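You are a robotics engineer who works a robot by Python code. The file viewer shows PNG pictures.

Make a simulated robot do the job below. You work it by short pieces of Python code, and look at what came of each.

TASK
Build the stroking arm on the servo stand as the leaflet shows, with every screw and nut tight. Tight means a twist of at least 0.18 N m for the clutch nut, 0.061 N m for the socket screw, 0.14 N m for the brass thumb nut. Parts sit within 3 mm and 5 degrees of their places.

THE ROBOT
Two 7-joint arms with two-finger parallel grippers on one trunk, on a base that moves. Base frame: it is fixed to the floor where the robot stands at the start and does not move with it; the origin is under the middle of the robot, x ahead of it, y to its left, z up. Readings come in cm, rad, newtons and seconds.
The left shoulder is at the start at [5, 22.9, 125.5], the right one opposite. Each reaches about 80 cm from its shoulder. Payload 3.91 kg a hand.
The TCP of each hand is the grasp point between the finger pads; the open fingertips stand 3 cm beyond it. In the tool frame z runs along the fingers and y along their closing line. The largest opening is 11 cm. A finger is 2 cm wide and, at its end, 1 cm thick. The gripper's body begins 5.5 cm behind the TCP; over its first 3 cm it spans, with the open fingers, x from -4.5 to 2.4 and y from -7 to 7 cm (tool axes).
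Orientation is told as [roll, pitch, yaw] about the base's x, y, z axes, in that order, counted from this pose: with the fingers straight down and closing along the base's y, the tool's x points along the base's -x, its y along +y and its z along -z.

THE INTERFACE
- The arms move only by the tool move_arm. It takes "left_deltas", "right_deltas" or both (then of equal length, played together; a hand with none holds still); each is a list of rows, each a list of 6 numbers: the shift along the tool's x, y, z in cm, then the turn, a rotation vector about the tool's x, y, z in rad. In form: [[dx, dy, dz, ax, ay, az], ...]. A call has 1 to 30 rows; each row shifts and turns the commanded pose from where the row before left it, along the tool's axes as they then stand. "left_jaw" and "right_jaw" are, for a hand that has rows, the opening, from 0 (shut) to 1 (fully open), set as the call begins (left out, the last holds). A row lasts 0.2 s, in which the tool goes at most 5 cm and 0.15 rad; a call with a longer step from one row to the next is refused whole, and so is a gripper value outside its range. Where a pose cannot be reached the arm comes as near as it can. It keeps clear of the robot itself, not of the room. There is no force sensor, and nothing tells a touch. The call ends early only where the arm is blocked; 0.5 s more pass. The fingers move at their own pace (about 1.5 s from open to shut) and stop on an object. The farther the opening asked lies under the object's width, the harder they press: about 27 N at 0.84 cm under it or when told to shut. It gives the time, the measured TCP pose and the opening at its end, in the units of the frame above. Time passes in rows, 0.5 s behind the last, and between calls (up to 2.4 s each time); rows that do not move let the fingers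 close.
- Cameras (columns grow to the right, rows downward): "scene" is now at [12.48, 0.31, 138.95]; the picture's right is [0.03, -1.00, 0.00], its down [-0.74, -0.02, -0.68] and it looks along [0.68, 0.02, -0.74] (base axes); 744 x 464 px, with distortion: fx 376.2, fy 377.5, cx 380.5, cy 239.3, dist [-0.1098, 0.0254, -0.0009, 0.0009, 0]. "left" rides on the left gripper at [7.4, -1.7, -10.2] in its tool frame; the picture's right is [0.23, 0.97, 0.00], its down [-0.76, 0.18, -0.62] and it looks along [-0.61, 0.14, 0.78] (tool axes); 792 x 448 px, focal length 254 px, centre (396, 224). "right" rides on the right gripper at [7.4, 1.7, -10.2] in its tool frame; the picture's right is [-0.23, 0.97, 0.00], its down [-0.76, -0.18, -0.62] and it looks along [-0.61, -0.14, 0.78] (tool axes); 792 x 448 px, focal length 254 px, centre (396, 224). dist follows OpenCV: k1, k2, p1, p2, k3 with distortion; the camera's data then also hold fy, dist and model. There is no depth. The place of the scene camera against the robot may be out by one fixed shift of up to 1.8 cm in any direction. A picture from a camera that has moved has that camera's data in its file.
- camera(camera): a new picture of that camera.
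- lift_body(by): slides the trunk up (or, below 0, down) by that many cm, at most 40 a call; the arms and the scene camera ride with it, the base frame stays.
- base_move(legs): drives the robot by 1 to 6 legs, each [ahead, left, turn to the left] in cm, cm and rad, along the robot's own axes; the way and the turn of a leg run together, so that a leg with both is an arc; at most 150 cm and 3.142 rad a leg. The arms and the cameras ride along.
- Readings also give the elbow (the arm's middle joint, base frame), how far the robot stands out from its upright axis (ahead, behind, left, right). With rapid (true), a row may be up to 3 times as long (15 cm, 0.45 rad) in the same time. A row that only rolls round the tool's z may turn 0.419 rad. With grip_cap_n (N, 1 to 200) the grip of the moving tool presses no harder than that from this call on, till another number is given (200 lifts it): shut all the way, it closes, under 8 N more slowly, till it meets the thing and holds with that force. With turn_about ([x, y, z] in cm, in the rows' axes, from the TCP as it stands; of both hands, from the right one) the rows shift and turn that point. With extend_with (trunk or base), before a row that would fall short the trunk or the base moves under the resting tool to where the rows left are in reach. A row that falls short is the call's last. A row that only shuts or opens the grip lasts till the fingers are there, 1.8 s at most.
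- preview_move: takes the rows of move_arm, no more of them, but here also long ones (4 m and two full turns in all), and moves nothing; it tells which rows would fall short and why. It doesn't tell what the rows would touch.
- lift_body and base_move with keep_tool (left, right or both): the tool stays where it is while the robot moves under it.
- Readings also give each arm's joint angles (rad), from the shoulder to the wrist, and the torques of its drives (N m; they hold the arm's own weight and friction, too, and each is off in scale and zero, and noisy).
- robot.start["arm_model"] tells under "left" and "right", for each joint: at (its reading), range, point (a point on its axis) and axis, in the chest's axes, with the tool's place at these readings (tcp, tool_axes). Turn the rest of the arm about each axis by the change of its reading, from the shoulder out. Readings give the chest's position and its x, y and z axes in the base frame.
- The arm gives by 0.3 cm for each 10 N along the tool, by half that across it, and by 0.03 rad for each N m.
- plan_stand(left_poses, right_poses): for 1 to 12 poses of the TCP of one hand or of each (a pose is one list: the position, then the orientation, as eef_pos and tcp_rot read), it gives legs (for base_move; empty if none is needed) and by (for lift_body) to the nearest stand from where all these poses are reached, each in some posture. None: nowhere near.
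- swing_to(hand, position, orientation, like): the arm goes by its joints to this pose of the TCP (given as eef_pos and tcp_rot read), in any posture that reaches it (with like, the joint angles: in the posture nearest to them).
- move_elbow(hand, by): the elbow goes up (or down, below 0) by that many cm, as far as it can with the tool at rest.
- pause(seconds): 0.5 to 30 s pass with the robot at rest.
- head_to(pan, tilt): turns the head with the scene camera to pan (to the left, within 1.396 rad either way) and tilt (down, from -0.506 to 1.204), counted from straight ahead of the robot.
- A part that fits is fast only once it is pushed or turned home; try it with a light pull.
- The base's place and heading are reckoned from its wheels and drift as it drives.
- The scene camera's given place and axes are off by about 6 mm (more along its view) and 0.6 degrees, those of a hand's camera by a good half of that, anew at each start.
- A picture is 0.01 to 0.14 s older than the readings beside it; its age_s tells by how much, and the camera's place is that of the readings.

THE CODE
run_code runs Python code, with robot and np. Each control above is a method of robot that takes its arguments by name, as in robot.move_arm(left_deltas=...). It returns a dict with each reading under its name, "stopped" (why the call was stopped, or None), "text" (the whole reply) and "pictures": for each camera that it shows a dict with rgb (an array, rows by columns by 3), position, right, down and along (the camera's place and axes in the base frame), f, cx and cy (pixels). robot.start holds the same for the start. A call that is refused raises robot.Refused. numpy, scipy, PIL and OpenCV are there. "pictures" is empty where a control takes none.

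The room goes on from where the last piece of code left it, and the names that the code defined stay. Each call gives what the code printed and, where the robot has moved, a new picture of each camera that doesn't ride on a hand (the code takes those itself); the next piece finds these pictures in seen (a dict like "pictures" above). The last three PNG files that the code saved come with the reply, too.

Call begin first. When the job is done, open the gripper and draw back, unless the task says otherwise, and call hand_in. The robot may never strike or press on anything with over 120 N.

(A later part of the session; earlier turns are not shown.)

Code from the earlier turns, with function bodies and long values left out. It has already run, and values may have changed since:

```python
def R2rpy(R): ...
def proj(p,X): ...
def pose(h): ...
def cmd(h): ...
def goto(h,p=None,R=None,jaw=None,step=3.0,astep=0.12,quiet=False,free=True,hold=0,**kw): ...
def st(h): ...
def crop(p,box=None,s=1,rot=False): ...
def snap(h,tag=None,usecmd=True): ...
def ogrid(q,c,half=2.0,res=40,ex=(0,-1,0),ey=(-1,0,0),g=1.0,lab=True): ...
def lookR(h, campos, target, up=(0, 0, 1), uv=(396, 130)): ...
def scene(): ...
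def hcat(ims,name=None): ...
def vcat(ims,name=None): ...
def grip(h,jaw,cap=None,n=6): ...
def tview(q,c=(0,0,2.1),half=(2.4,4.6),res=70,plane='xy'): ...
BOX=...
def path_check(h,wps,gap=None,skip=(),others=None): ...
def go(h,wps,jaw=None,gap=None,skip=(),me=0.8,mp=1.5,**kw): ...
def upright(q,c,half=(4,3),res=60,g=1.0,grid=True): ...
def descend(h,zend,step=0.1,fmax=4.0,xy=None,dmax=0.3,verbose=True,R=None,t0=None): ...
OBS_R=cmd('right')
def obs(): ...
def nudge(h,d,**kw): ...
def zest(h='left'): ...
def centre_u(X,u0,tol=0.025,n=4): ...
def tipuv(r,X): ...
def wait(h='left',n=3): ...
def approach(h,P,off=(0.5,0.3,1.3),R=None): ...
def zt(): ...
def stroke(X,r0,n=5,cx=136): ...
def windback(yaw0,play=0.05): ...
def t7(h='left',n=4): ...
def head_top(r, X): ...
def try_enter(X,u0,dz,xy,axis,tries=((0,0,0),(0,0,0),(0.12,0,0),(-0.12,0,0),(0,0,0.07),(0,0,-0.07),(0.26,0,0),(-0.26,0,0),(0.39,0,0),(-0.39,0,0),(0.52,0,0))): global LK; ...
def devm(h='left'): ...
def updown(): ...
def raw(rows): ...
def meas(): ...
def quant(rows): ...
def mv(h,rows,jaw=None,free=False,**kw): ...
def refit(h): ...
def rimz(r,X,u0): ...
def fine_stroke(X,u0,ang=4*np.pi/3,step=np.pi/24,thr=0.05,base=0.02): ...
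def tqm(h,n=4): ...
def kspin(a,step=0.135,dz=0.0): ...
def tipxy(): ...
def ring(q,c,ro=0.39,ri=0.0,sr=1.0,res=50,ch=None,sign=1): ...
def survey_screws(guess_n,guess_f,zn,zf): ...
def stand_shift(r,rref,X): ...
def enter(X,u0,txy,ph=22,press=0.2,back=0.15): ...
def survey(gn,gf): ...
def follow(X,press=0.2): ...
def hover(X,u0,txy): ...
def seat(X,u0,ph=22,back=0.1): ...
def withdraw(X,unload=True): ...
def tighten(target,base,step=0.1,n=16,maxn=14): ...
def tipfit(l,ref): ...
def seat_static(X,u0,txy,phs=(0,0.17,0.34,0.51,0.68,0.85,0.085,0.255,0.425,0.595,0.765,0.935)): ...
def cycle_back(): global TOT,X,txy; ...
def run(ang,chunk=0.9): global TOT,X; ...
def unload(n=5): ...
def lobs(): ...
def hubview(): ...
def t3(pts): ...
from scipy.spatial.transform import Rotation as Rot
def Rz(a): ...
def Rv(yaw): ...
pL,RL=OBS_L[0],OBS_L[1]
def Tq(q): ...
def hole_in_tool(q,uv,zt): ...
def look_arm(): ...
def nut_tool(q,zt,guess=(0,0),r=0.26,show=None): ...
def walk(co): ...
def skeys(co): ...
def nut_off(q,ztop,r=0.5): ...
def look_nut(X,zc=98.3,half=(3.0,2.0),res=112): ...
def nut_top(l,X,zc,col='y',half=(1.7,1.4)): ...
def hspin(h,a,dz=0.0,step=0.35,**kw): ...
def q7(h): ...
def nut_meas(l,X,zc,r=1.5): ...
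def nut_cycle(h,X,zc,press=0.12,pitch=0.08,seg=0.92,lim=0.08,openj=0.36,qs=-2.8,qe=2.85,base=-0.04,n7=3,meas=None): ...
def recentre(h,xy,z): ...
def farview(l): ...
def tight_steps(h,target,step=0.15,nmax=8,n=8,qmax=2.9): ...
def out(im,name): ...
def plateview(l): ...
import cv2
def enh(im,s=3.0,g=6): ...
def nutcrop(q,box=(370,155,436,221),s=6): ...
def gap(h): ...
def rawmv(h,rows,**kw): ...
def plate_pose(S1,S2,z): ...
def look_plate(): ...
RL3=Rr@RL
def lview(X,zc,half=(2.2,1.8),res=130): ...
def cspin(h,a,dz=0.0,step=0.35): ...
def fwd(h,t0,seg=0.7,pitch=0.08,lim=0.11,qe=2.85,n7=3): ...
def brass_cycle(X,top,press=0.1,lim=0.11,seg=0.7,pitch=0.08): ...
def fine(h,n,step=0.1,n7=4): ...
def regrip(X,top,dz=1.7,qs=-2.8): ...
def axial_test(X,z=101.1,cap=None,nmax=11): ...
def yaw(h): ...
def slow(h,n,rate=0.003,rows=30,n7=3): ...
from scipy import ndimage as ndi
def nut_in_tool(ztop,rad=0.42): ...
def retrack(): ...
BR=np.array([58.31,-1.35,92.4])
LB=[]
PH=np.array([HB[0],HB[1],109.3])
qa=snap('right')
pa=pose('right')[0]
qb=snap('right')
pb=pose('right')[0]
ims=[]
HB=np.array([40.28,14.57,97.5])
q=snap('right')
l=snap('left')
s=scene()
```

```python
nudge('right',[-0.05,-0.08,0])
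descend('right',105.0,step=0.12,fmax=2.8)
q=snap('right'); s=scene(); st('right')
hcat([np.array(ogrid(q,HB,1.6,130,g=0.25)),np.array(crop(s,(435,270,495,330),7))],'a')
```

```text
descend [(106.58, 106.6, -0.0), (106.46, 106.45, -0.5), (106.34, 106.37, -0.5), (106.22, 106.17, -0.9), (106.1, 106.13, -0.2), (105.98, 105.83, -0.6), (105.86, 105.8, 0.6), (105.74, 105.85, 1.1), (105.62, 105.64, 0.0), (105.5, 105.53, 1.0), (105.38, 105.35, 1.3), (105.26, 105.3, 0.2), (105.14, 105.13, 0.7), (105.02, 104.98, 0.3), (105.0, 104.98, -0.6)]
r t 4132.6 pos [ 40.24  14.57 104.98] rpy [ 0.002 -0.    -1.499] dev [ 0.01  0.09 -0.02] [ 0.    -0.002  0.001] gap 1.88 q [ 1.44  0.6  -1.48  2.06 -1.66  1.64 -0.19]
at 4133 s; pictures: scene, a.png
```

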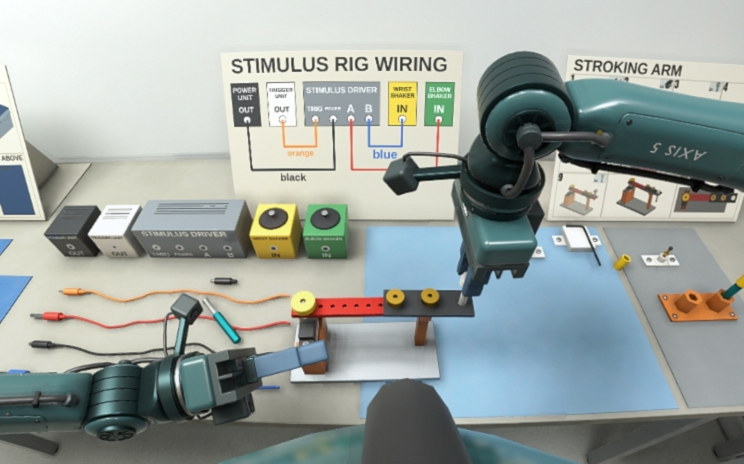

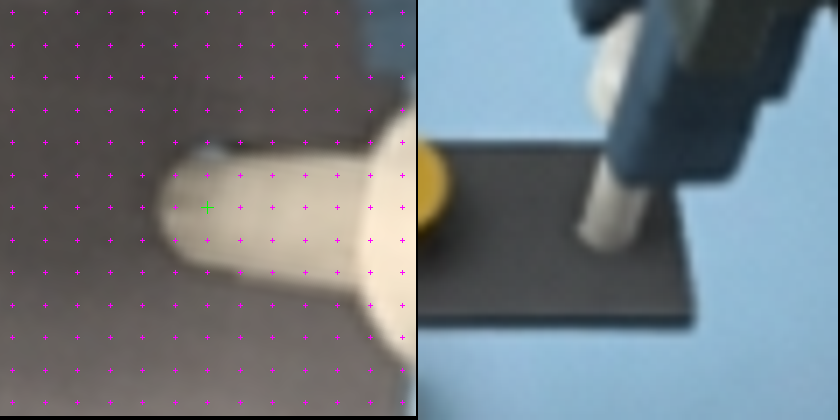

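```python
descend('right',101.4,step=0.3,fmax=3.0)
descend('right',100.55,step=0.08,fmax=2.5)
q=snap('right'); s=scene(); st('right'); l=snap('left')
hcat([np.array(ogrid(q,HB,2.2,100,g=0.5)),np.array(crop(s,(420,275,500,350),6)),np.array(upright(l,np.array([HB[0],HB[1],97]),(3,4),55,g=0.5))],'a')
```

```text
descend [(104.7, 104.59, -0.0), (104.4, 104.41, -0.2), (104.1, 104.08, 1.2), (103.8, 103.84, 0.1), (103.5, 103.59, 0.8), (103.2, 103.22, -0.0), (102.9, 102.95, -0.2), (102.6, 102.51, 0.2), (102.3, 102.29, 0.4), (102.0, 102.09, 0.2), (101.7, 101.65, 0.6), (101.4, 101.4, 0.5)]
descend [(101.32, 101.41, -0.0), (101.24, 101.21, 0.1), (101.16, 101.09, -0.4), (101.08, 101.09, 0.5), (101.0, 101.04, -1.3), (100.92, 101.04, 3.1)]
r t 4141.2 pos [ 40.2   14.57 101.04] rpy [ 0.003  0.002 -1.499] dev [-0.03  0.08  0.12] [ 0.002 -0.003  0.001] gap 1.88 q [ 1.37  0.6  -1.53  2.05 -1.76  1.58 -0.2 ]
at 4141 s; pictures: scene, a.png
```

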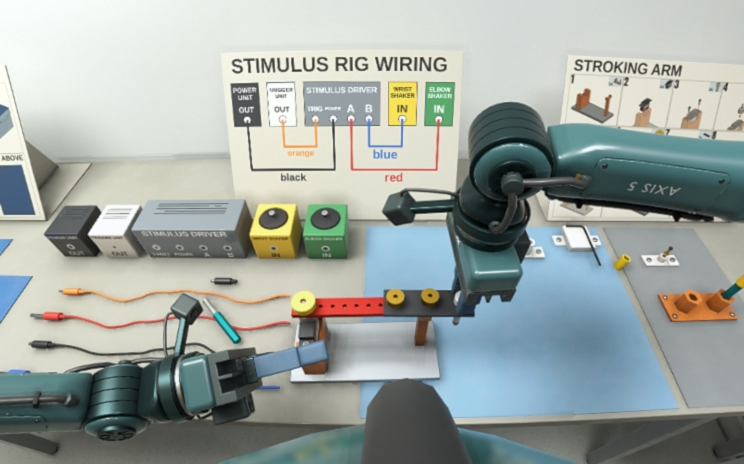

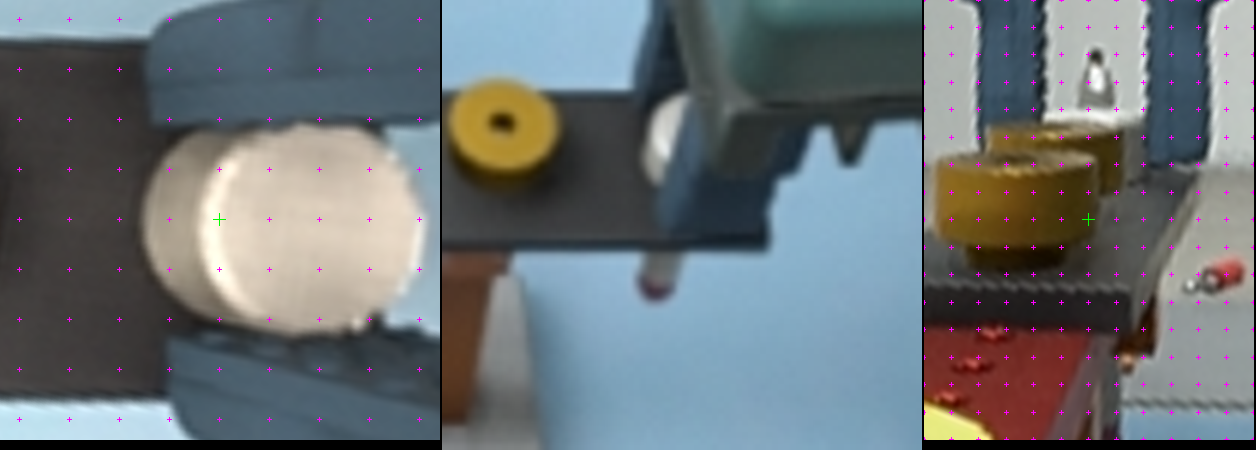

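```python
descend('right',100.8,step=0.06,fmax=2.5)
rawmv('right',[[0,0,-0.15,0,0,0]])
grip('right',0.36,None,5)
goto('right',cmd('right')[0]+[0,0,2.5],step=0.8)
goto('right',cmd('right')[0]+[0,0,3.5],step=1.5)
l=snap('left'); s=scene(); q=snap('right')
hcat([np.array(ogrid(q,HB,2.2,100,g=0.5)),np.array(crop(s,(420,275,500,350),6)),np.array(upright(l,np.array([HB[0],HB[1],97]),(3,4),55,g=0.5))],'a')
```

```text
descend [(100.86, 101.04, -0.0), (100.8, 101.04, 0.8)]
r t 4144.0 pos [ 40.24  14.52 100.92] rpy [ 0.003  0.002 -1.499] dev [ 0.01  0.04 -0.03] [ 0.002 -0.003  0.001] gap 3.97 q [ 1.36  0.6  -1.53  2.05 -1.76  1.58 -0.2 ]
r t 4145.2 pos [ 40.12  14.39 103.57] rpy [ 0.005  0.002 -1.499] dev [-0.1  -0.09  0.12] [ 0.002 -0.004  0.001] gap 3.97 q [ 1.41  0.61 -1.49  2.06 -1.7   1.62 -0.19]
r t 4146.2 pos [ 40.1   14.47 107.  ] rpy [ 0.003  0.002 -1.499] dev [-0.13  0.    0.04] [ 0.002 -0.002  0.001] gap 3.97 q [ 1.47  0.6  -1.44  2.06 -1.61  1.67 -0.19]
at 4146 s; pictures: scene, a.png
```

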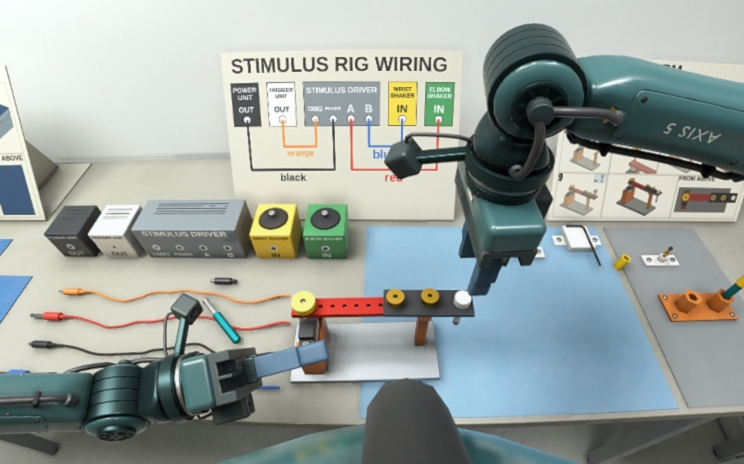

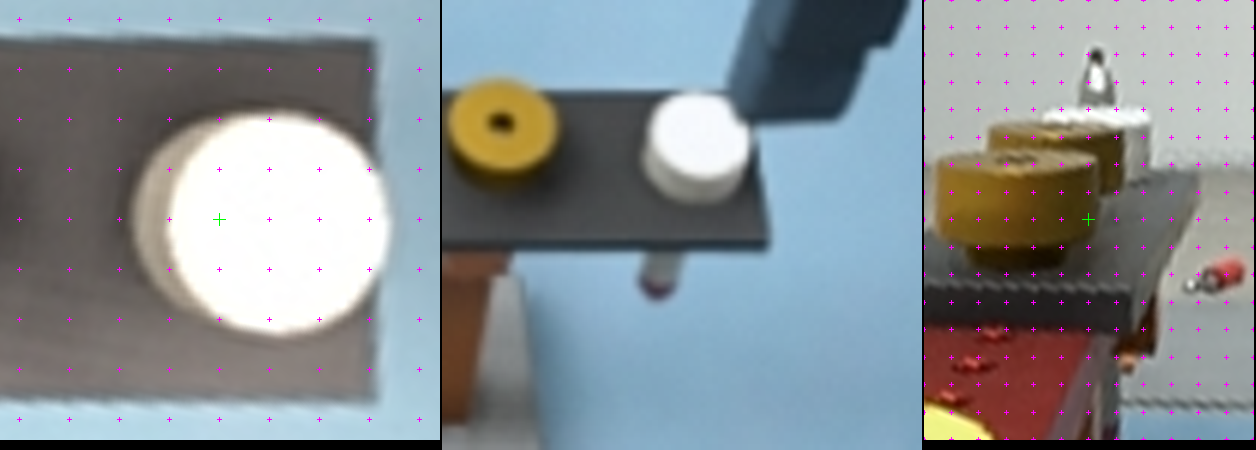

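```python
print(OBS_R)
BOX['blk']=([38.2,12.5,96.8],[42.6,24.4,99.2]); BOX['brush']=([39.2,13.5,91.5],[41.3,15.6,99.0])
cands=[]
for cp,tg,up in [((50,3,99.5),(40.3,17,97.5),(0,0,-1)),((40.3,-1,99.0),(40.3,15,97.5),(0,0,-1)),((54,12,100),(40.3,18,97.5),(0,0,-1)),((52,2,99),(40.3,17,97.5),(0,1,-1))]:
    for uv in ((396,90),(200,120),(600,100)):
        try:
            r_=lookR('right',np.array(cp,float),np.array(tg,float),up=up,uv=uv)
            p_,R_=r_ if isinstance(r_,tuple) else (r_[:3,3],r_[:3,:3])
            print(cp,uv,np.round(p_,1),np.round(R2rpy(R_),2),np.round(R_[:,2],2),end=' ')
            res=path_check('right',[(np.array([44,5,108.]),Rv(-1.5)),(p_+[0,0,4],R_),(p_,R_)])
            cands.append((cp,uv,p_,R_,res))
        except Exception as e: print('err',e)
```

```text
(array([28.179, 30.877, 91.939]), array([[ 0.013,  0.972, -0.236],
       [ 0.176,  0.23 ,  0.957],
       [ 0.984, -0.054, -0.168]]))
(50, 3, 99.5) (396, 90) [42.9 11.6 92.8] [-3.1   1.5   2.18] [-0.53  0.84  0.07] env -0.5 blk | other arm 17.9 | ik 0.00 q [ 0.73  0.51 -1.11  0.92 -0.6   1.77 -2.  ] | every row is in reach
(50, 3, 99.5) (200, 120) [49.4 13.5 91.9] [ 0.67  1.55 -0.96] [ 0.06  1.   -0.02] env 1.0 bench | other arm 18.4 | ik 0.00 q [ 0.5   0.61 -0.86  1.21 -0.61  1.11 -1.94] | every row is in reach
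(50, 3, 99.5) (600, 100) [38.9  6.6 93.8] [2.55 1.38 2.18] [-0.92  0.35  0.16] env -0.4 bench | other arm 18.4 | ik 3.90 q [ 1.35  0.34 -2.51  0.98 -0.01  1.95 -2.7 ] | right hand would fall short: row 9, 10 (row 9: joint 6 at its end (1 is at the shoulder); short by 1.1 cm and 0.192 rad; the last pose is in reach with the trunk moved by -40.0 cm; with extend_with the robot looks for a place from
(40.3, -1, 99.0) (396, 90) [39.4 10.2 92.6] [-3.1   1.48  1.57] [0.04 1.   0.09] env -0.7 blk | other arm 17.2 | ik 0.00 q [ 0.3   0.86 -0.94  1.52 -0.34  1.07 -2.16] | every row is in reach
(40.3, -1, 99.0) (200, 120) [45.8  8.1 91.6] [ 0.67  1.57 -1.57] [ 0.62  0.79 -0.  ] env 0.4 bench | other arm 18.4 | ik 0.00 q [-0.14  0.59 -0.33  1.7  -0.75  0.58 -1.94] | every row is in reach
(40.3, -1, 99.0) (600, 100) [33.3  8.4 93.5] [2.55 1.36 1.57] [-0.56  0.81  0.18] env -1.1 bench | other arm 17.5 | ik 0.00 q [ 0.57  0.77 -1.2   1.31 -0.46  1.69 -2.2 ] | every row is in reach
(54, 12, 100) (396, 90) [43.8 15.4 92.8] [-3.1   1.55  2.73] [-0.9   0.44  0.02] env -0.7 blk | other arm 14.3 | ik 2.99 q [ 1.24  0.15 -2.31  0.65  0.    1.95 -2.41] | right hand would fall short: row 9, 10 (row 9: joint 6 at its end (1 is at the shoulder); short by 0.9 cm and 0.122 rad; the last pose is in reach with the trunk moved by -15.0 cm; with extend_with the robot looks for a place from
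(54, 12, 100) (200, 120) [48.3 20.4 91.9] [ 0.67  1.5  -0.41] [-0.47  0.88 -0.06] env 0.3 blk | other arm 14.2 | ik 0.00 q [ 0.83  0.24 -1.05  0.68 -0.78  1.65 -2.01] | every row is in reach
(54, 12, 100) (600, 100) [43.   9.2 93.8] [2.55 1.43 2.73] [-0.98 -0.18  0.12] env -0.2 blk | other arm 18.4 | ik 9.11 q [ 1.45  0.11 -2.51  0.97 -0.38  1.95 -2.8 ] | right hand would fall short: row 8, 9, 10, 11 (row 8: joint 3, 6 at its end (1 is at the shoulder); short by 0.4 cm and 0.07 rad; no clear posture reaches the last pose from here; it does with the base 20.0 cm ahead and 0.0 to the
(52, 2, 99) (396, 90) [46.7 12.3 93.1] [1.75 0.98 0.88] [-0.66  0.74  0.1 ] env -0.0 blk | other arm 18.4 | ik 1.36 q [ 1.08  0.29 -1.97  0.53  0.    1.95 -2.85] | right hand would fall short: row 10 (row 10: joint 6 at its end (1 is at the shoulder); short by 2.1 cm and 0.017 rad; the last pose is in reach with the trunk moved by -10.0 cm; with extend_with the robot looks for a place from w
(52, 2, 99) (200, 120) [52.5 14.6 95.8] [2.24 0.99 0.71] [-0.12  0.93  0.34] env -1.8 bench | other arm 18.4 | ik 0.00 q [ 0.69  0.3  -0.79  0.64 -0.49  1.66 -2.47] | every row is in reach
(52, 2, 99) (600, 100) [43.7  7.2 90.5] [1.3  0.96 1.09] [-0.96  0.24 -0.16] env 1.2 bench | other arm 18.4 | ik 4.65 q [ 1.18  0.37 -1.88  0.82 -0.66  1.95 -2.94] | right hand would fall short: row 10, 11 (row 10: joint 6, 7 at its end (1 is at the shoulder); short by 1.2 cm and 0.192 rad; no clear posture reaches the last pose from here; it does with the base 10.0 cm ahead and 0.0 to the lef
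at 4146 s; pictures: scene
```

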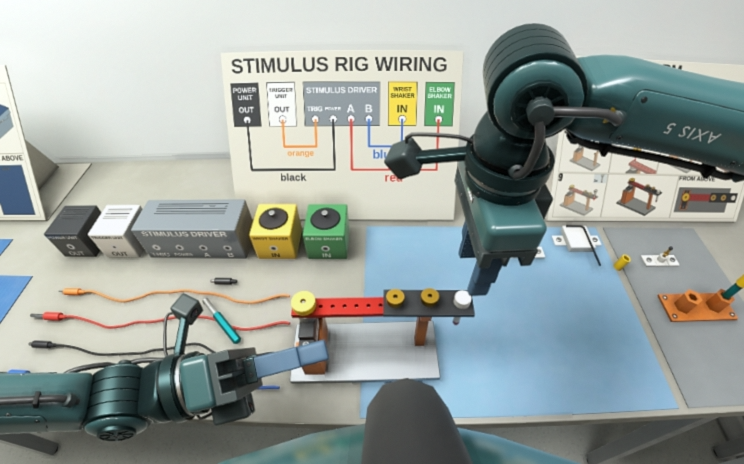

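```python
Rt=Rot.from_rotvec([0,0.30,0]).as_matrix()@Rv(-1.5)
print(np.round(Rt[:,2],2))
wps=[(np.array([50,12,107.]),Rv(-1.5)),(np.array([52,14,100.]),Rt),(np.array([52,14,91.]),Rt)]
res=path_check('right',wps,gap=4.0)
if res[0]>2 and res[2]:
    go('right',wps)
    qs_=snap('right'); print(qs_['position'])
    a=np.array(upright(qs_,np.array([40.3,20,96.5]),(10,5),75,g=1.0))
    vcat([a,qs_['rgb']],'a')
```

```text
[-0.3   0.   -0.96]
env 2.0 bench | other arm 17.3 | ik 0.00 q [ 1.24  0.31 -1.54  1.13 -1.61  1.57 -0.82] | every row is in reach
env 2.0 bench | other arm 17.3 | ik 0.00 q [ 1.24  0.31 -1.54  1.13 -1.61  1.57 -0.82] | every row is in reach
r t 4149.6 pos [51.95 14.07 90.93] rpy [-0.3    0.021 -1.501] dev [-0.04  0.06 -0.06] [-0.     0.001  0.002] gap 3.97 q [ 1.24  0.31 -1.54  1.13 -1.61  1.57 -0.82]
[ 55.941  21.546 100.798]
at 4150 s; pictures: scene, a.png
```

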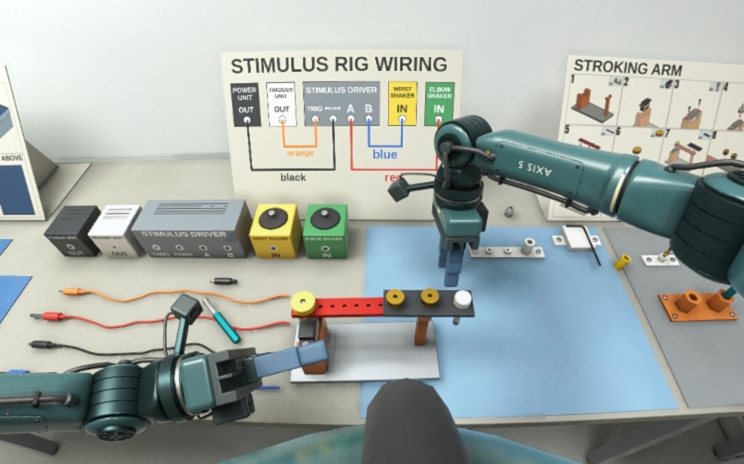

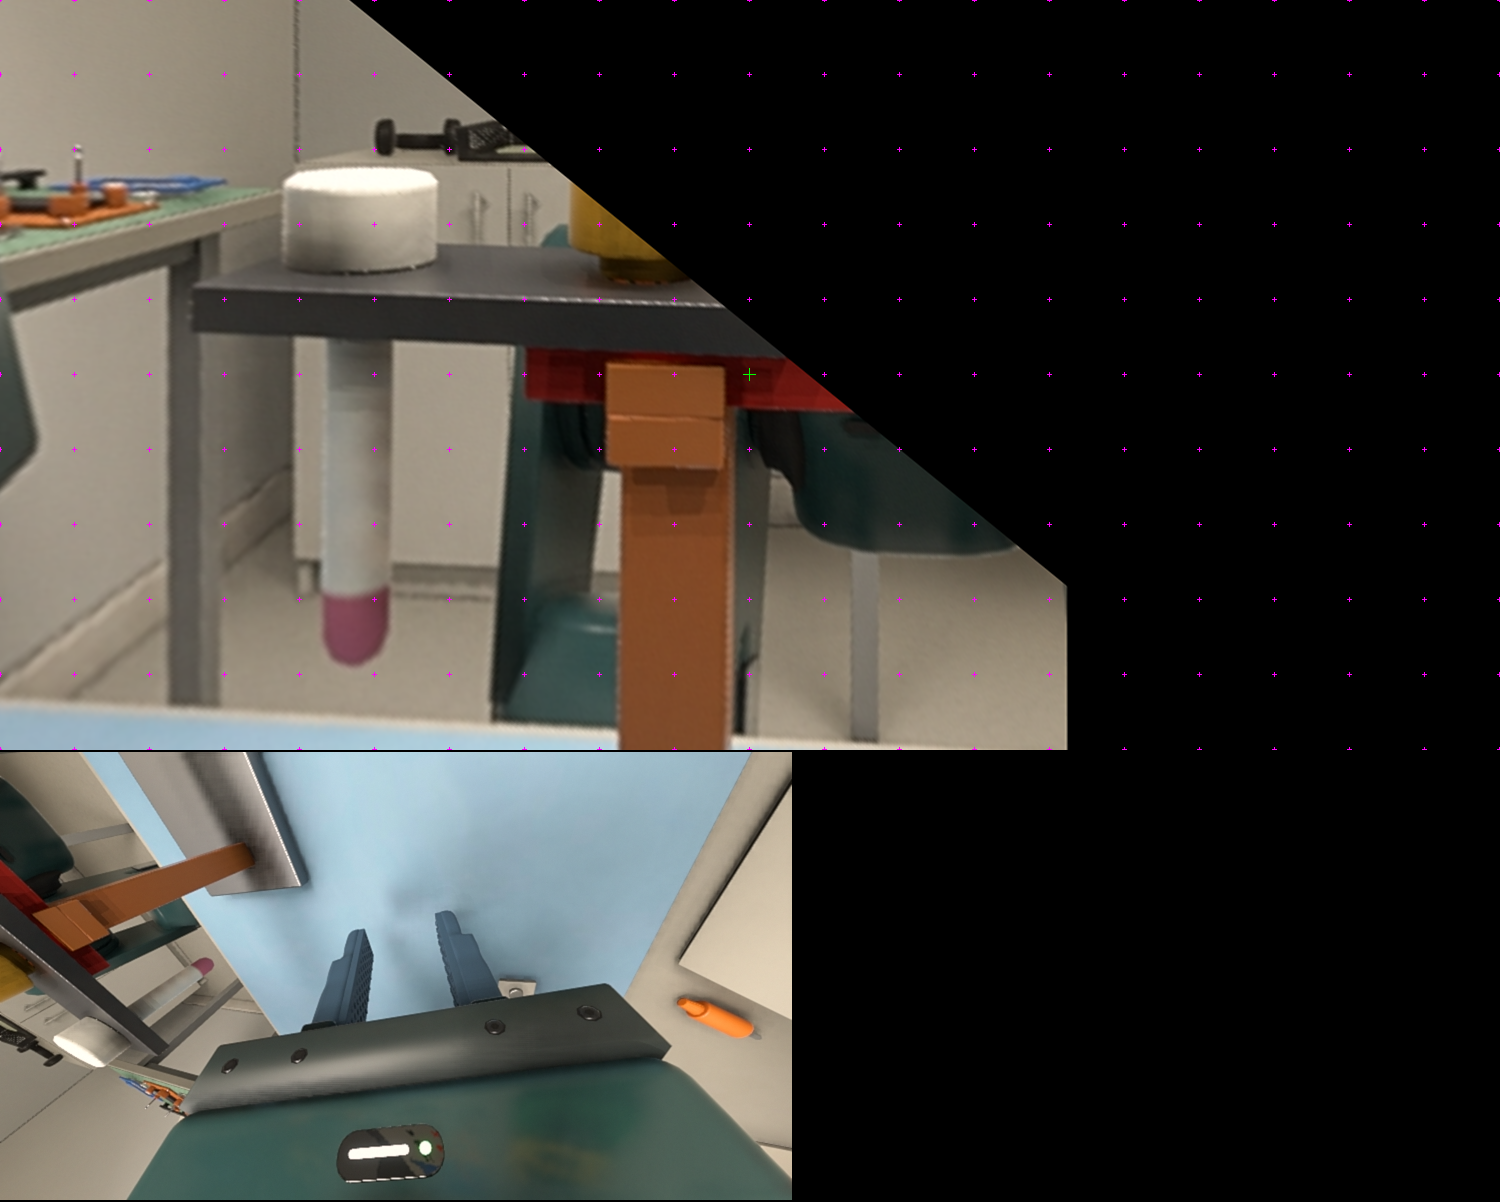

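```python
ims=[]
for p_,c_ in (((52,20.5,91.),(40.3,20.5,97.0)),((51,31,93.5),(39.6,32,96.0))):
    wps=[(np.array([p_[0],cmd('right')[0][1],p_[2]]),Rt),(np.array(p_),Rt)]
    res=path_check('right',wps,gap=4.0)
    if res[0]>1.5 and res[1]>3 and res[2]:
        go('right',wps)
        qs_=snap('right')
        ims.append(np.array(upright(qs_,np.array(c_),(5.2,3.6),75,g=1.0)))
hcat(ims,'a')
```

```text
env 2.0 bench | other arm 16.6 | ik 0.00 q [ 1.24  0.12 -1.54  0.98 -1.61  1.57 -0.78] | every row is in reach
env 2.0 bench | other arm 16.6 | ik 0.00 q [ 1.24  0.12 -1.54  0.98 -1.61  1.57 -0.78] | every row is in reach
r t 4151.0 pos [52.14 20.74 90.95] rpy [-0.299  0.018 -1.505] dev [ 0.13  0.23 -0.04] [-0.003 -0.001 -0.002] gap 3.97 q [ 1.24  0.12 -1.54  0.98 -1.61  1.57 -0.78]
env 1.4 rig | other arm 13.1 | ik 0.00 q [ 1.28 -0.2  -1.53  0.69 -1.59  1.6  -0.75] | every row is in reach
at 4151 s; pictures: scene, a.png
```

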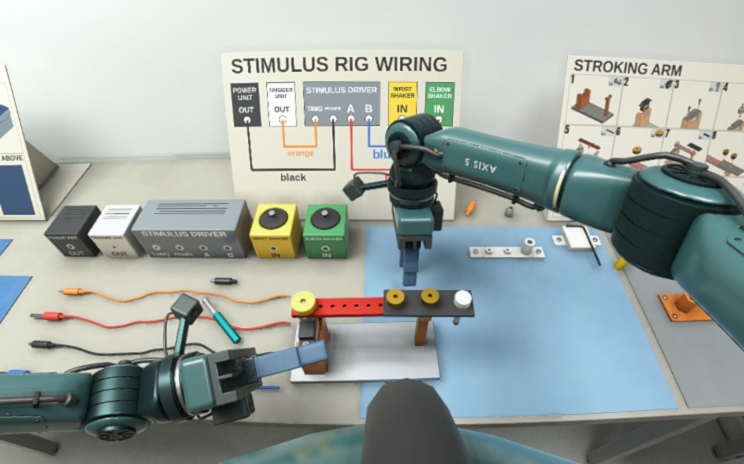

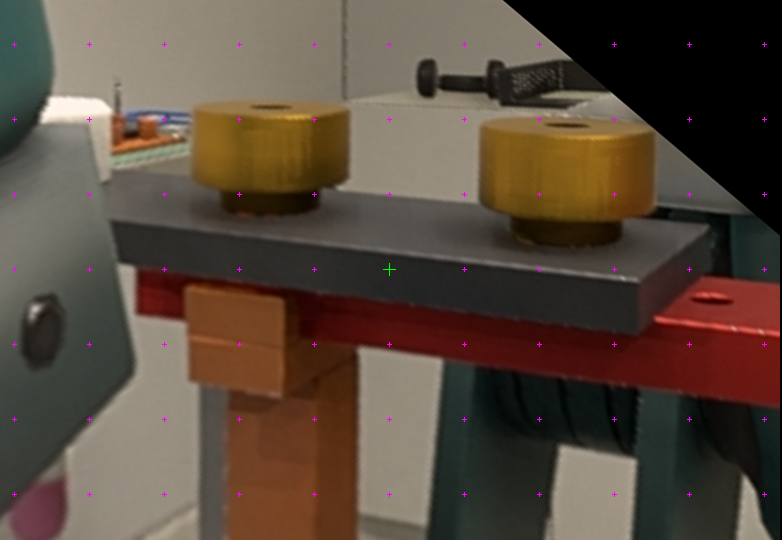

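```python
go('right',[(np.array([52,20.5,104.]),Rt),(np.array([50,10,110.]),Rv(-1.5)),(np.array([42,-8,114.]),Rv(-1.5))])
pl=cmd('left')[0]
go('left',[(pl+np.array([-1.5,3,1.0]),RL3),(pL+np.array([-2,2,5]),RL),(pL+np.array([-1,12,15]),RL)])
mv('left',[[0,0,0,0,0,0]]*9,jaw=1.0,free=True)
mv('right',[[0,0,0,0,0,0]]*7,jaw=1.0,free=True)
st('left'); st('right')
s=scene()
out(crop(s,(260,250,500,400),6),'a')
```

```text
env 4.6 bench | other arm 16.6 | ik 0.00 q [ 1.54  1.23 -1.29  2.02 -1.46  1.81 -0.83] | every row is in reach
r t 4155.8 pos [ 41.85  -7.84 114.09] rpy [-0.    -0.003 -1.503] dev [-0.14  0.15  0.08] [-0.003 -0.    -0.003] gap 3.97 q [ 1.53  1.23 -1.26  2.02 -1.46  1.82 -0.83]
env 2.7 tower | other arm 32.8 | ik 0.00 q [ 1.22  1.78 -1.74  2.01  0.04  1.28 -0.99] | every row is in reach
l t 4160.0 pos [ 31.25  53.81 112.68] rpy [ 1.606  0.455 -3.027] dev [ 0.03  0.17 -0.09] [-0.001  0.001  0.004] gap 0.0 q [ 1.27  1.79 -1.78  2.01  0.03  1.28 -0.97]
l t 4165.7 pos [ 31.34  53.68 112.56] rpy [ 1.607  0.455 -3.029] dev [ 0.1   0.02 -0.19] [-0.001  0.001  0.001] gap 10.99 q [ 1.27  1.79 -1.78  2.01  0.03  1.27 -0.97]
r t 4165.7 pos [ 41.84  -7.84 114.07] rpy [-0.002 -0.003 -1.503] dev [-0.13  0.14  0.04] [-0.003  0.002 -0.002] gap 10.97 q [ 1.55  1.23 -1.28  2.02 -1.46  1.82 -0.83]
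at 4166 s; pictures: scene, a.png
```

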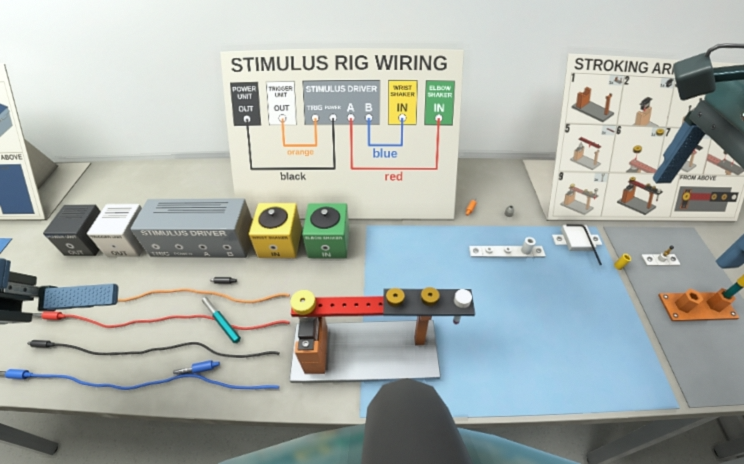

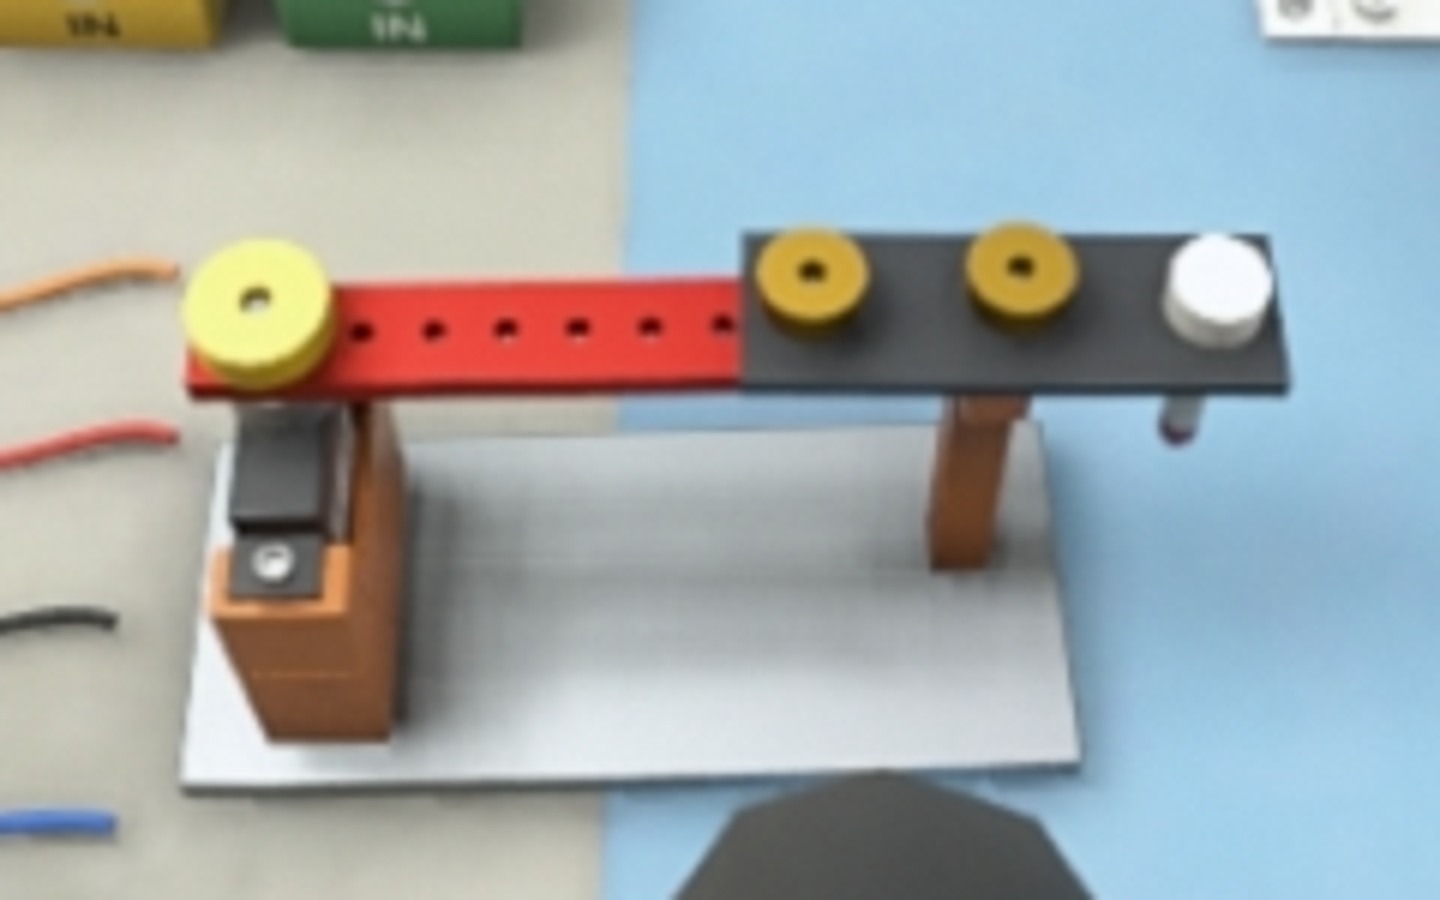

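```python
mv('right',[[0,0,0,0,0,0]]*2,jaw=0.75,free=True)
VT=[]
for p_ in [(40,12,107),(39.5,19,108),(39,28,108),(39,22,118)]:
    go('right',[(np.array(p_,float),Rv(-1.5))]); VT.append(snap('right'))
vcat([hcat([v['rgb'] for v in VT[:2]])[:, :1580],hcat([v['rgb'] for v in VT[2:]])[:, :1580]],'a')
```

```text
env 5.0 blk | other arm 29.9 | ik 0.00 q [ 1.45  0.68 -1.41  2.1  -1.61  1.69 -0.23] | every row is in reach
r t 4168.8 pos [ 39.87  12.03 107.  ] rpy [-0.002 -0.004 -1.504] dev [-0.11  0.02  0.  ] [-0.004  0.001 -0.004] gap 8.26 q [ 1.48  0.68 -1.44  2.1  -1.59  1.67 -0.22]
env 5.3 blk | other arm 23.4 | ik 0.00 q [ 1.51  0.45 -1.45  2.   -1.58  1.68 -0.09] | every row is in reach
r t 4169.8 pos [ 39.55  18.95 107.92] rpy [-0.002 -0.004 -1.503] dev [ 0.04 -0.06 -0.07] [-0.004  0.002 -0.003] gap 8.26 q [ 1.51  0.45 -1.44  2.   -1.58  1.69 -0.09]
env 5.8 blk | other arm 15.4 | ik 0.00 q [ 1.52  0.15 -1.46  1.79 -1.6   1.68 -0.  ] | every row is in reach
r t 4171.1 pos [ 39.09  28.04 107.94] rpy [-0.002 -0.004 -1.503] dev [ 0.08  0.02 -0.04] [-0.004  0.002 -0.003] gap 8.26 q [ 1.52  0.15 -1.46  1.79 -1.6   1.68  0.  ]
env 8.4 blk | other arm 16.9 | ik 0.00 q [ 1.67  0.31 -1.28  1.88 -1.38  1.84 -0.04] | every row is in reach
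r t 4172.3 pos [ 39.11  21.91 118.09] rpy [ 0.002  0.002 -1.501] dev [ 0.1  -0.09  0.08] [ 0.002 -0.002 -0.001] gap 8.26 q [ 1.78  0.34 -1.4   1.88 -1.31  1.74 -0.06]
at 4172 s; pictures: scene, a.png
```

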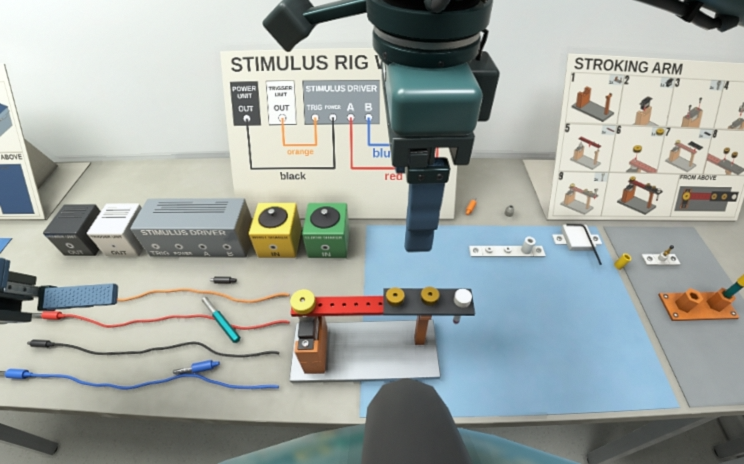

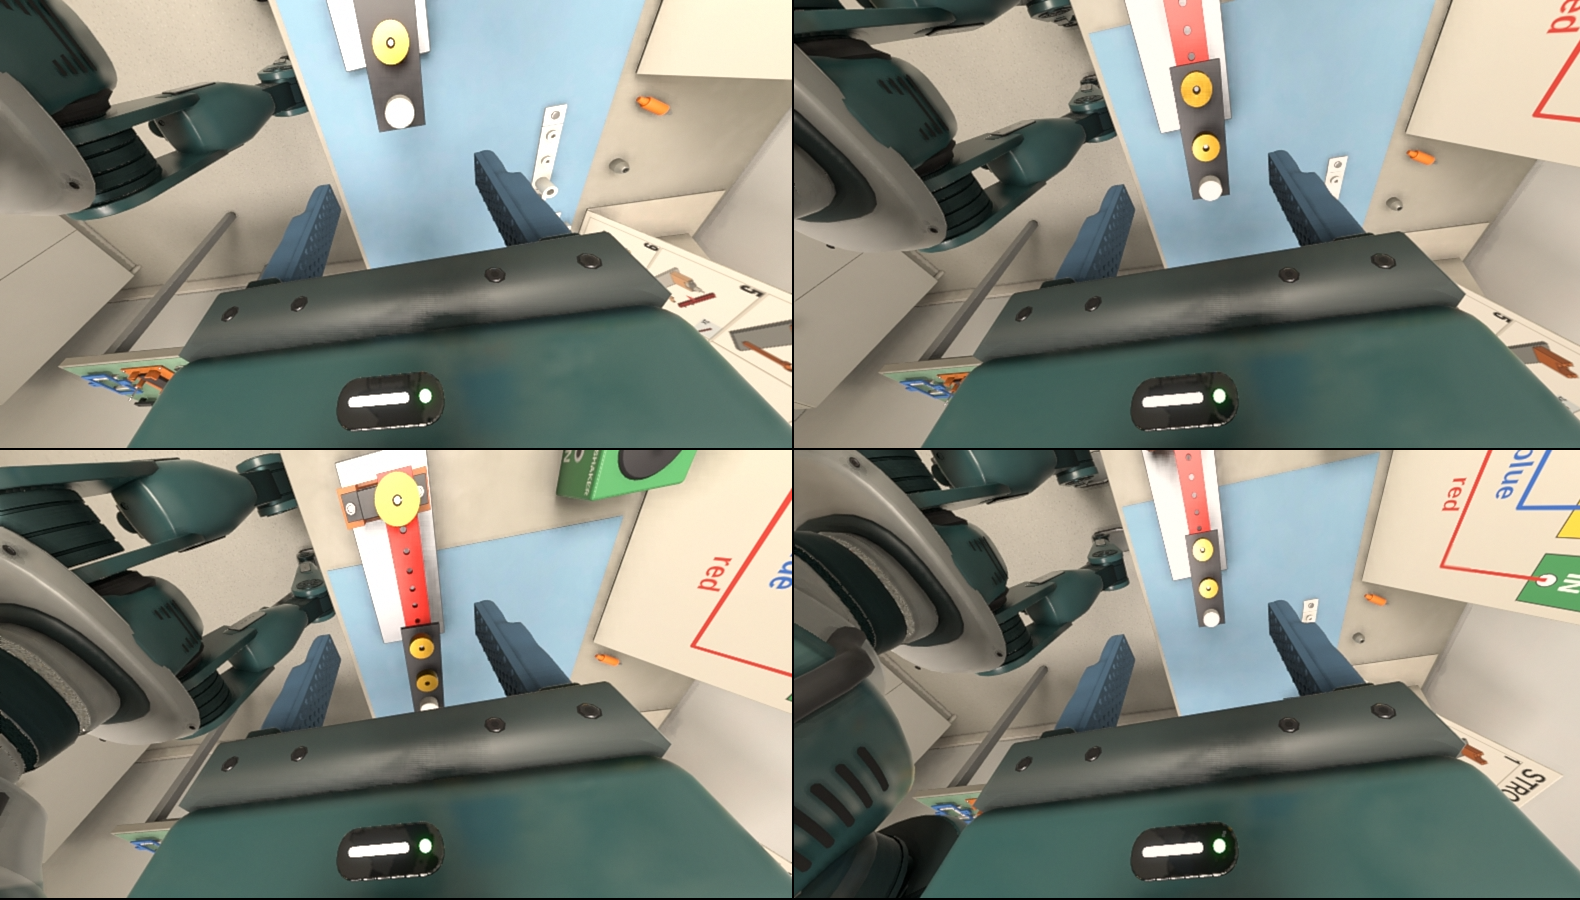

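```python
go('right',[(np.array([38.8,30,114.]),Rv(-1.53))]); qT=snap('right'); print(qT['position'])
def strip(q,z,yc=25.0,xc=39.8,hy=13.0,hx=5.0,res=60):
    ys=yc+hy-(np.arange(int(2*hy*res))+0.5)/res; xs=xc+hx-(np.arange(int(2*hx*res))+0.5)/res
    Y,X=np.meshgrid(ys,xs); P=np.stack([X,Y,np.full_like(X,z)],-1).reshape(-1,3)
    uv=np.asarray(proj(q,P)).reshape(X.shape+(-1,))[...,:2].astype(np.float32)
    return cv2.remap(q['rgb'],uv[...,0],uv[...,1],cv2.INTER_CUBIC),xs,ys
ims=[strip(qT,z,hx=hx,xc=xc)[0] for z,hx,xc in ((86.4,5.2,39.0),(96.9,2.6,39.9),(97.55,2.6,39.9))]
vcat(ims,'a')
```

```text
env 12.2 chest | other arm 15.4 | ik 0.00 q [ 1.73  0.09 -1.48  1.71 -1.4   1.65  0.02] | every row is in reach
r t 4173.3 pos [ 38.84  30.04 113.89] rpy [-0.004 -0.002 -1.533] dev [ 0.02  0.03 -0.09] [-0.002  0.004 -0.003] gap 8.26 q [ 1.72  0.09 -1.48  1.71 -1.4   1.66  0.02]
[ 40.01   37.523 124.493]
at 4173 s; pictures: scene, a.png
```

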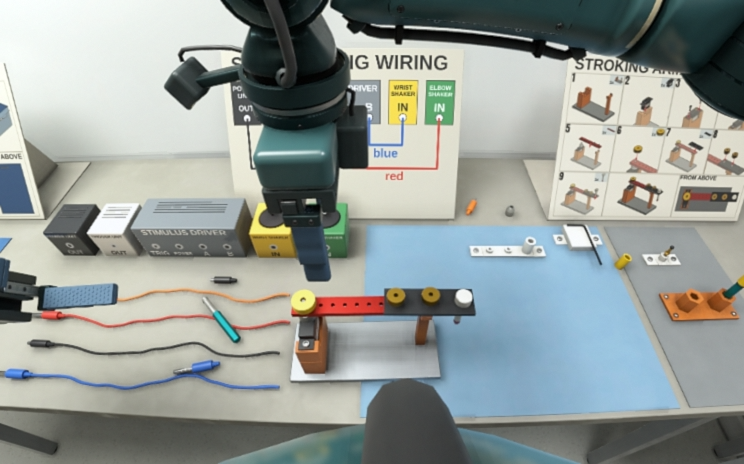

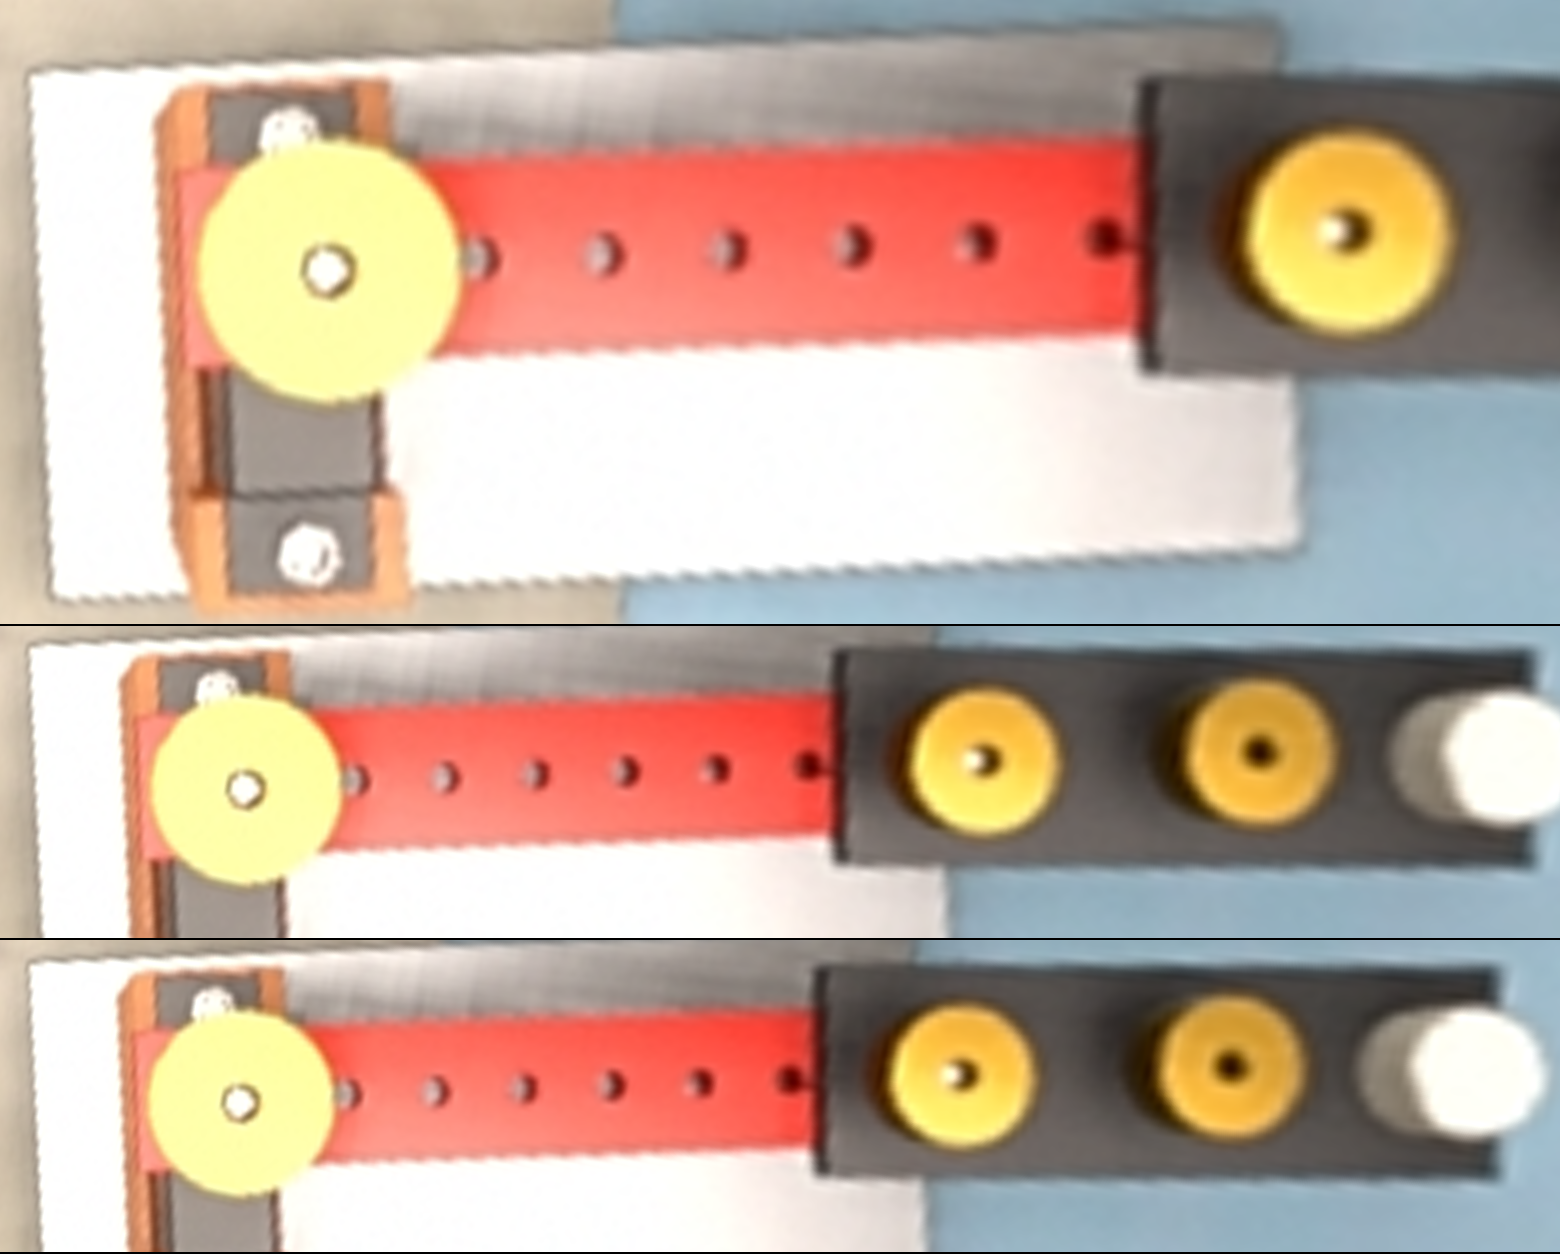

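```python
def edge_fit(q,z,y0,y1,xg,sign,ch,hx=0.45,slope=0.04):
    res=50
    ys=np.linspace(y0,y1,40); ds=np.arange(-hx,hx,1/res)
    out_=[]
    for y in ys:
        xc=xg+slope*((y0+y1)/2-y)
        P=np.c_[xc+ds,np.full_like(ds,y),np.full_like(ds,z)]
        uv=np.asarray(proj(q,P))[:,:2].astype(np.float32)
        v=cv2.remap(q['rgb'],uv[None,:,0],uv[None,:,1],cv2.INTER_LINEAR)[0].astype(float)
        s_=ch(v); g=np.gradient(ndi.gaussian_filter1d(s_,2))*sign
        k=np.argmax(g); w=np.clip(g-0.5*g[k],0,None); w[np.abs(np.arange(len(g))-k)>10]=0
        out_.append((y,xc+(w*ds).sum()/w.sum()))
    A=np.array(out_); c=np.polyfit(A[:,0],A[:,1],1)
    for it in range(2):
        r_=A[:,1]-np.polyval(c,A[:,0]); ok=np.abs(r_)<max(0.03,2*np.median(np.abs(r_))); c=np.polyfit(A[ok,0],A[ok,1],1)
    return c
lum=lambda v:v.mean(1); red=lambda v:v[:,0]-v[:,1]
def survey_top(q,dx=0.0):
    b1=edge_fit(q,86.4,18,30,43.6+dx,-1,lambda v:v[:,0]+ (v[:,0]-v[:,2]),hx=0.6)
    b2=edge_fit(q,86.4,17.5,30,34.8+dx,+1,lum,hx=0.6)
    a1=edge_fit(q,96.9,24.6,31.8,41.18+dx,-1,red); a2=edge_fit(q,96.9,24.6,31.8,38.8+dx,+1,red)
    p1=edge_fit(q,97.55,13.3,23.8,42.07+dx,+1,lum,slope=0); p2=edge_fit(q,97.55,13.3,23.8,38.53+dx,-1,lum,slope=0)
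    A=(a1+a2)/2; Pl=(p1+p2)/2; th0=-b2[0]
    hub=np.polyval(A,33.95)
    nom=lambda y:hub+th0*(33.95-y)
    print('base',round(-b1[0],4),round(-b2[0],4),'x@24',round(np.polyval(b2,24),2),'arm',round(-A[0],4),'plate',round(-Pl[0],4),'hub x',round(hub,2))
    print('dev: arm@fork',round(np.polyval(A,19)-nom(19),3),'plate near end',round(np.polyval(Pl,24.2)-nom(24.2),3),'centre',round(np.polyval(Pl,18.6)-nom(18.6),3),'brush hole',round(np.polyval(Pl,14.4)-nom(14.4),3),'far end',round(np.polyval(Pl,13)-nom(13),3),'hole x',round(np.polyval(Pl,14.4),2))
    return np.polyval(Pl,14.4)
survey_top(qT)
PQ=np.array([40.55,14.4,99.7])
go('right',[(np.array([40.5,16,108.]),Rv(-1.55)),(PQ+[0,0,4],Rv(-1.55))],jaw=0.48)
goto('right',PQ,Rv(-1.55),step=0.8)
q=snap('right')
hcat([np.array(tview(q,(1.5,0,Tq(q)[0][2]-97.55),(3.2,4.0),70)),q['rgb']],'a')
```

```text
base 0.0391 0.0449 x@24 34.76 arm 0.0304 plate -0.0031 hub x 39.89
dev: arm@fork -0.216 plate near end -0.027 centre -0.296 brush hole -0.498 far end -0.565 hole x 40.27
env 2.4 blk | other arm 16.9 | ik 0.00 q [ 1.54  0.6  -1.62  2.04 -1.62  1.52 -0.15] | every row is in reach
r t 4175.8 pos [ 40.64  14.23 103.67] rpy [-0.001  0.001 -1.55 ] dev [ 0.09 -0.17 -0.03] [ 0.001  0.001 -0.   ] gap 5.27 q [ 1.55  0.61 -1.64  2.04 -1.61  1.51 -0.15]
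r t 4177.2 pos [40.6  14.38 99.62] rpy [-0.003 -0.    -1.551] dev [ 0.05  0.   -0.08] [ 0.     0.003 -0.001] gap 5.27 q [ 1.48  0.6  -1.69  2.02 -1.71  1.45 -0.15]
at 4177 s; pictures: scene, a.png
```

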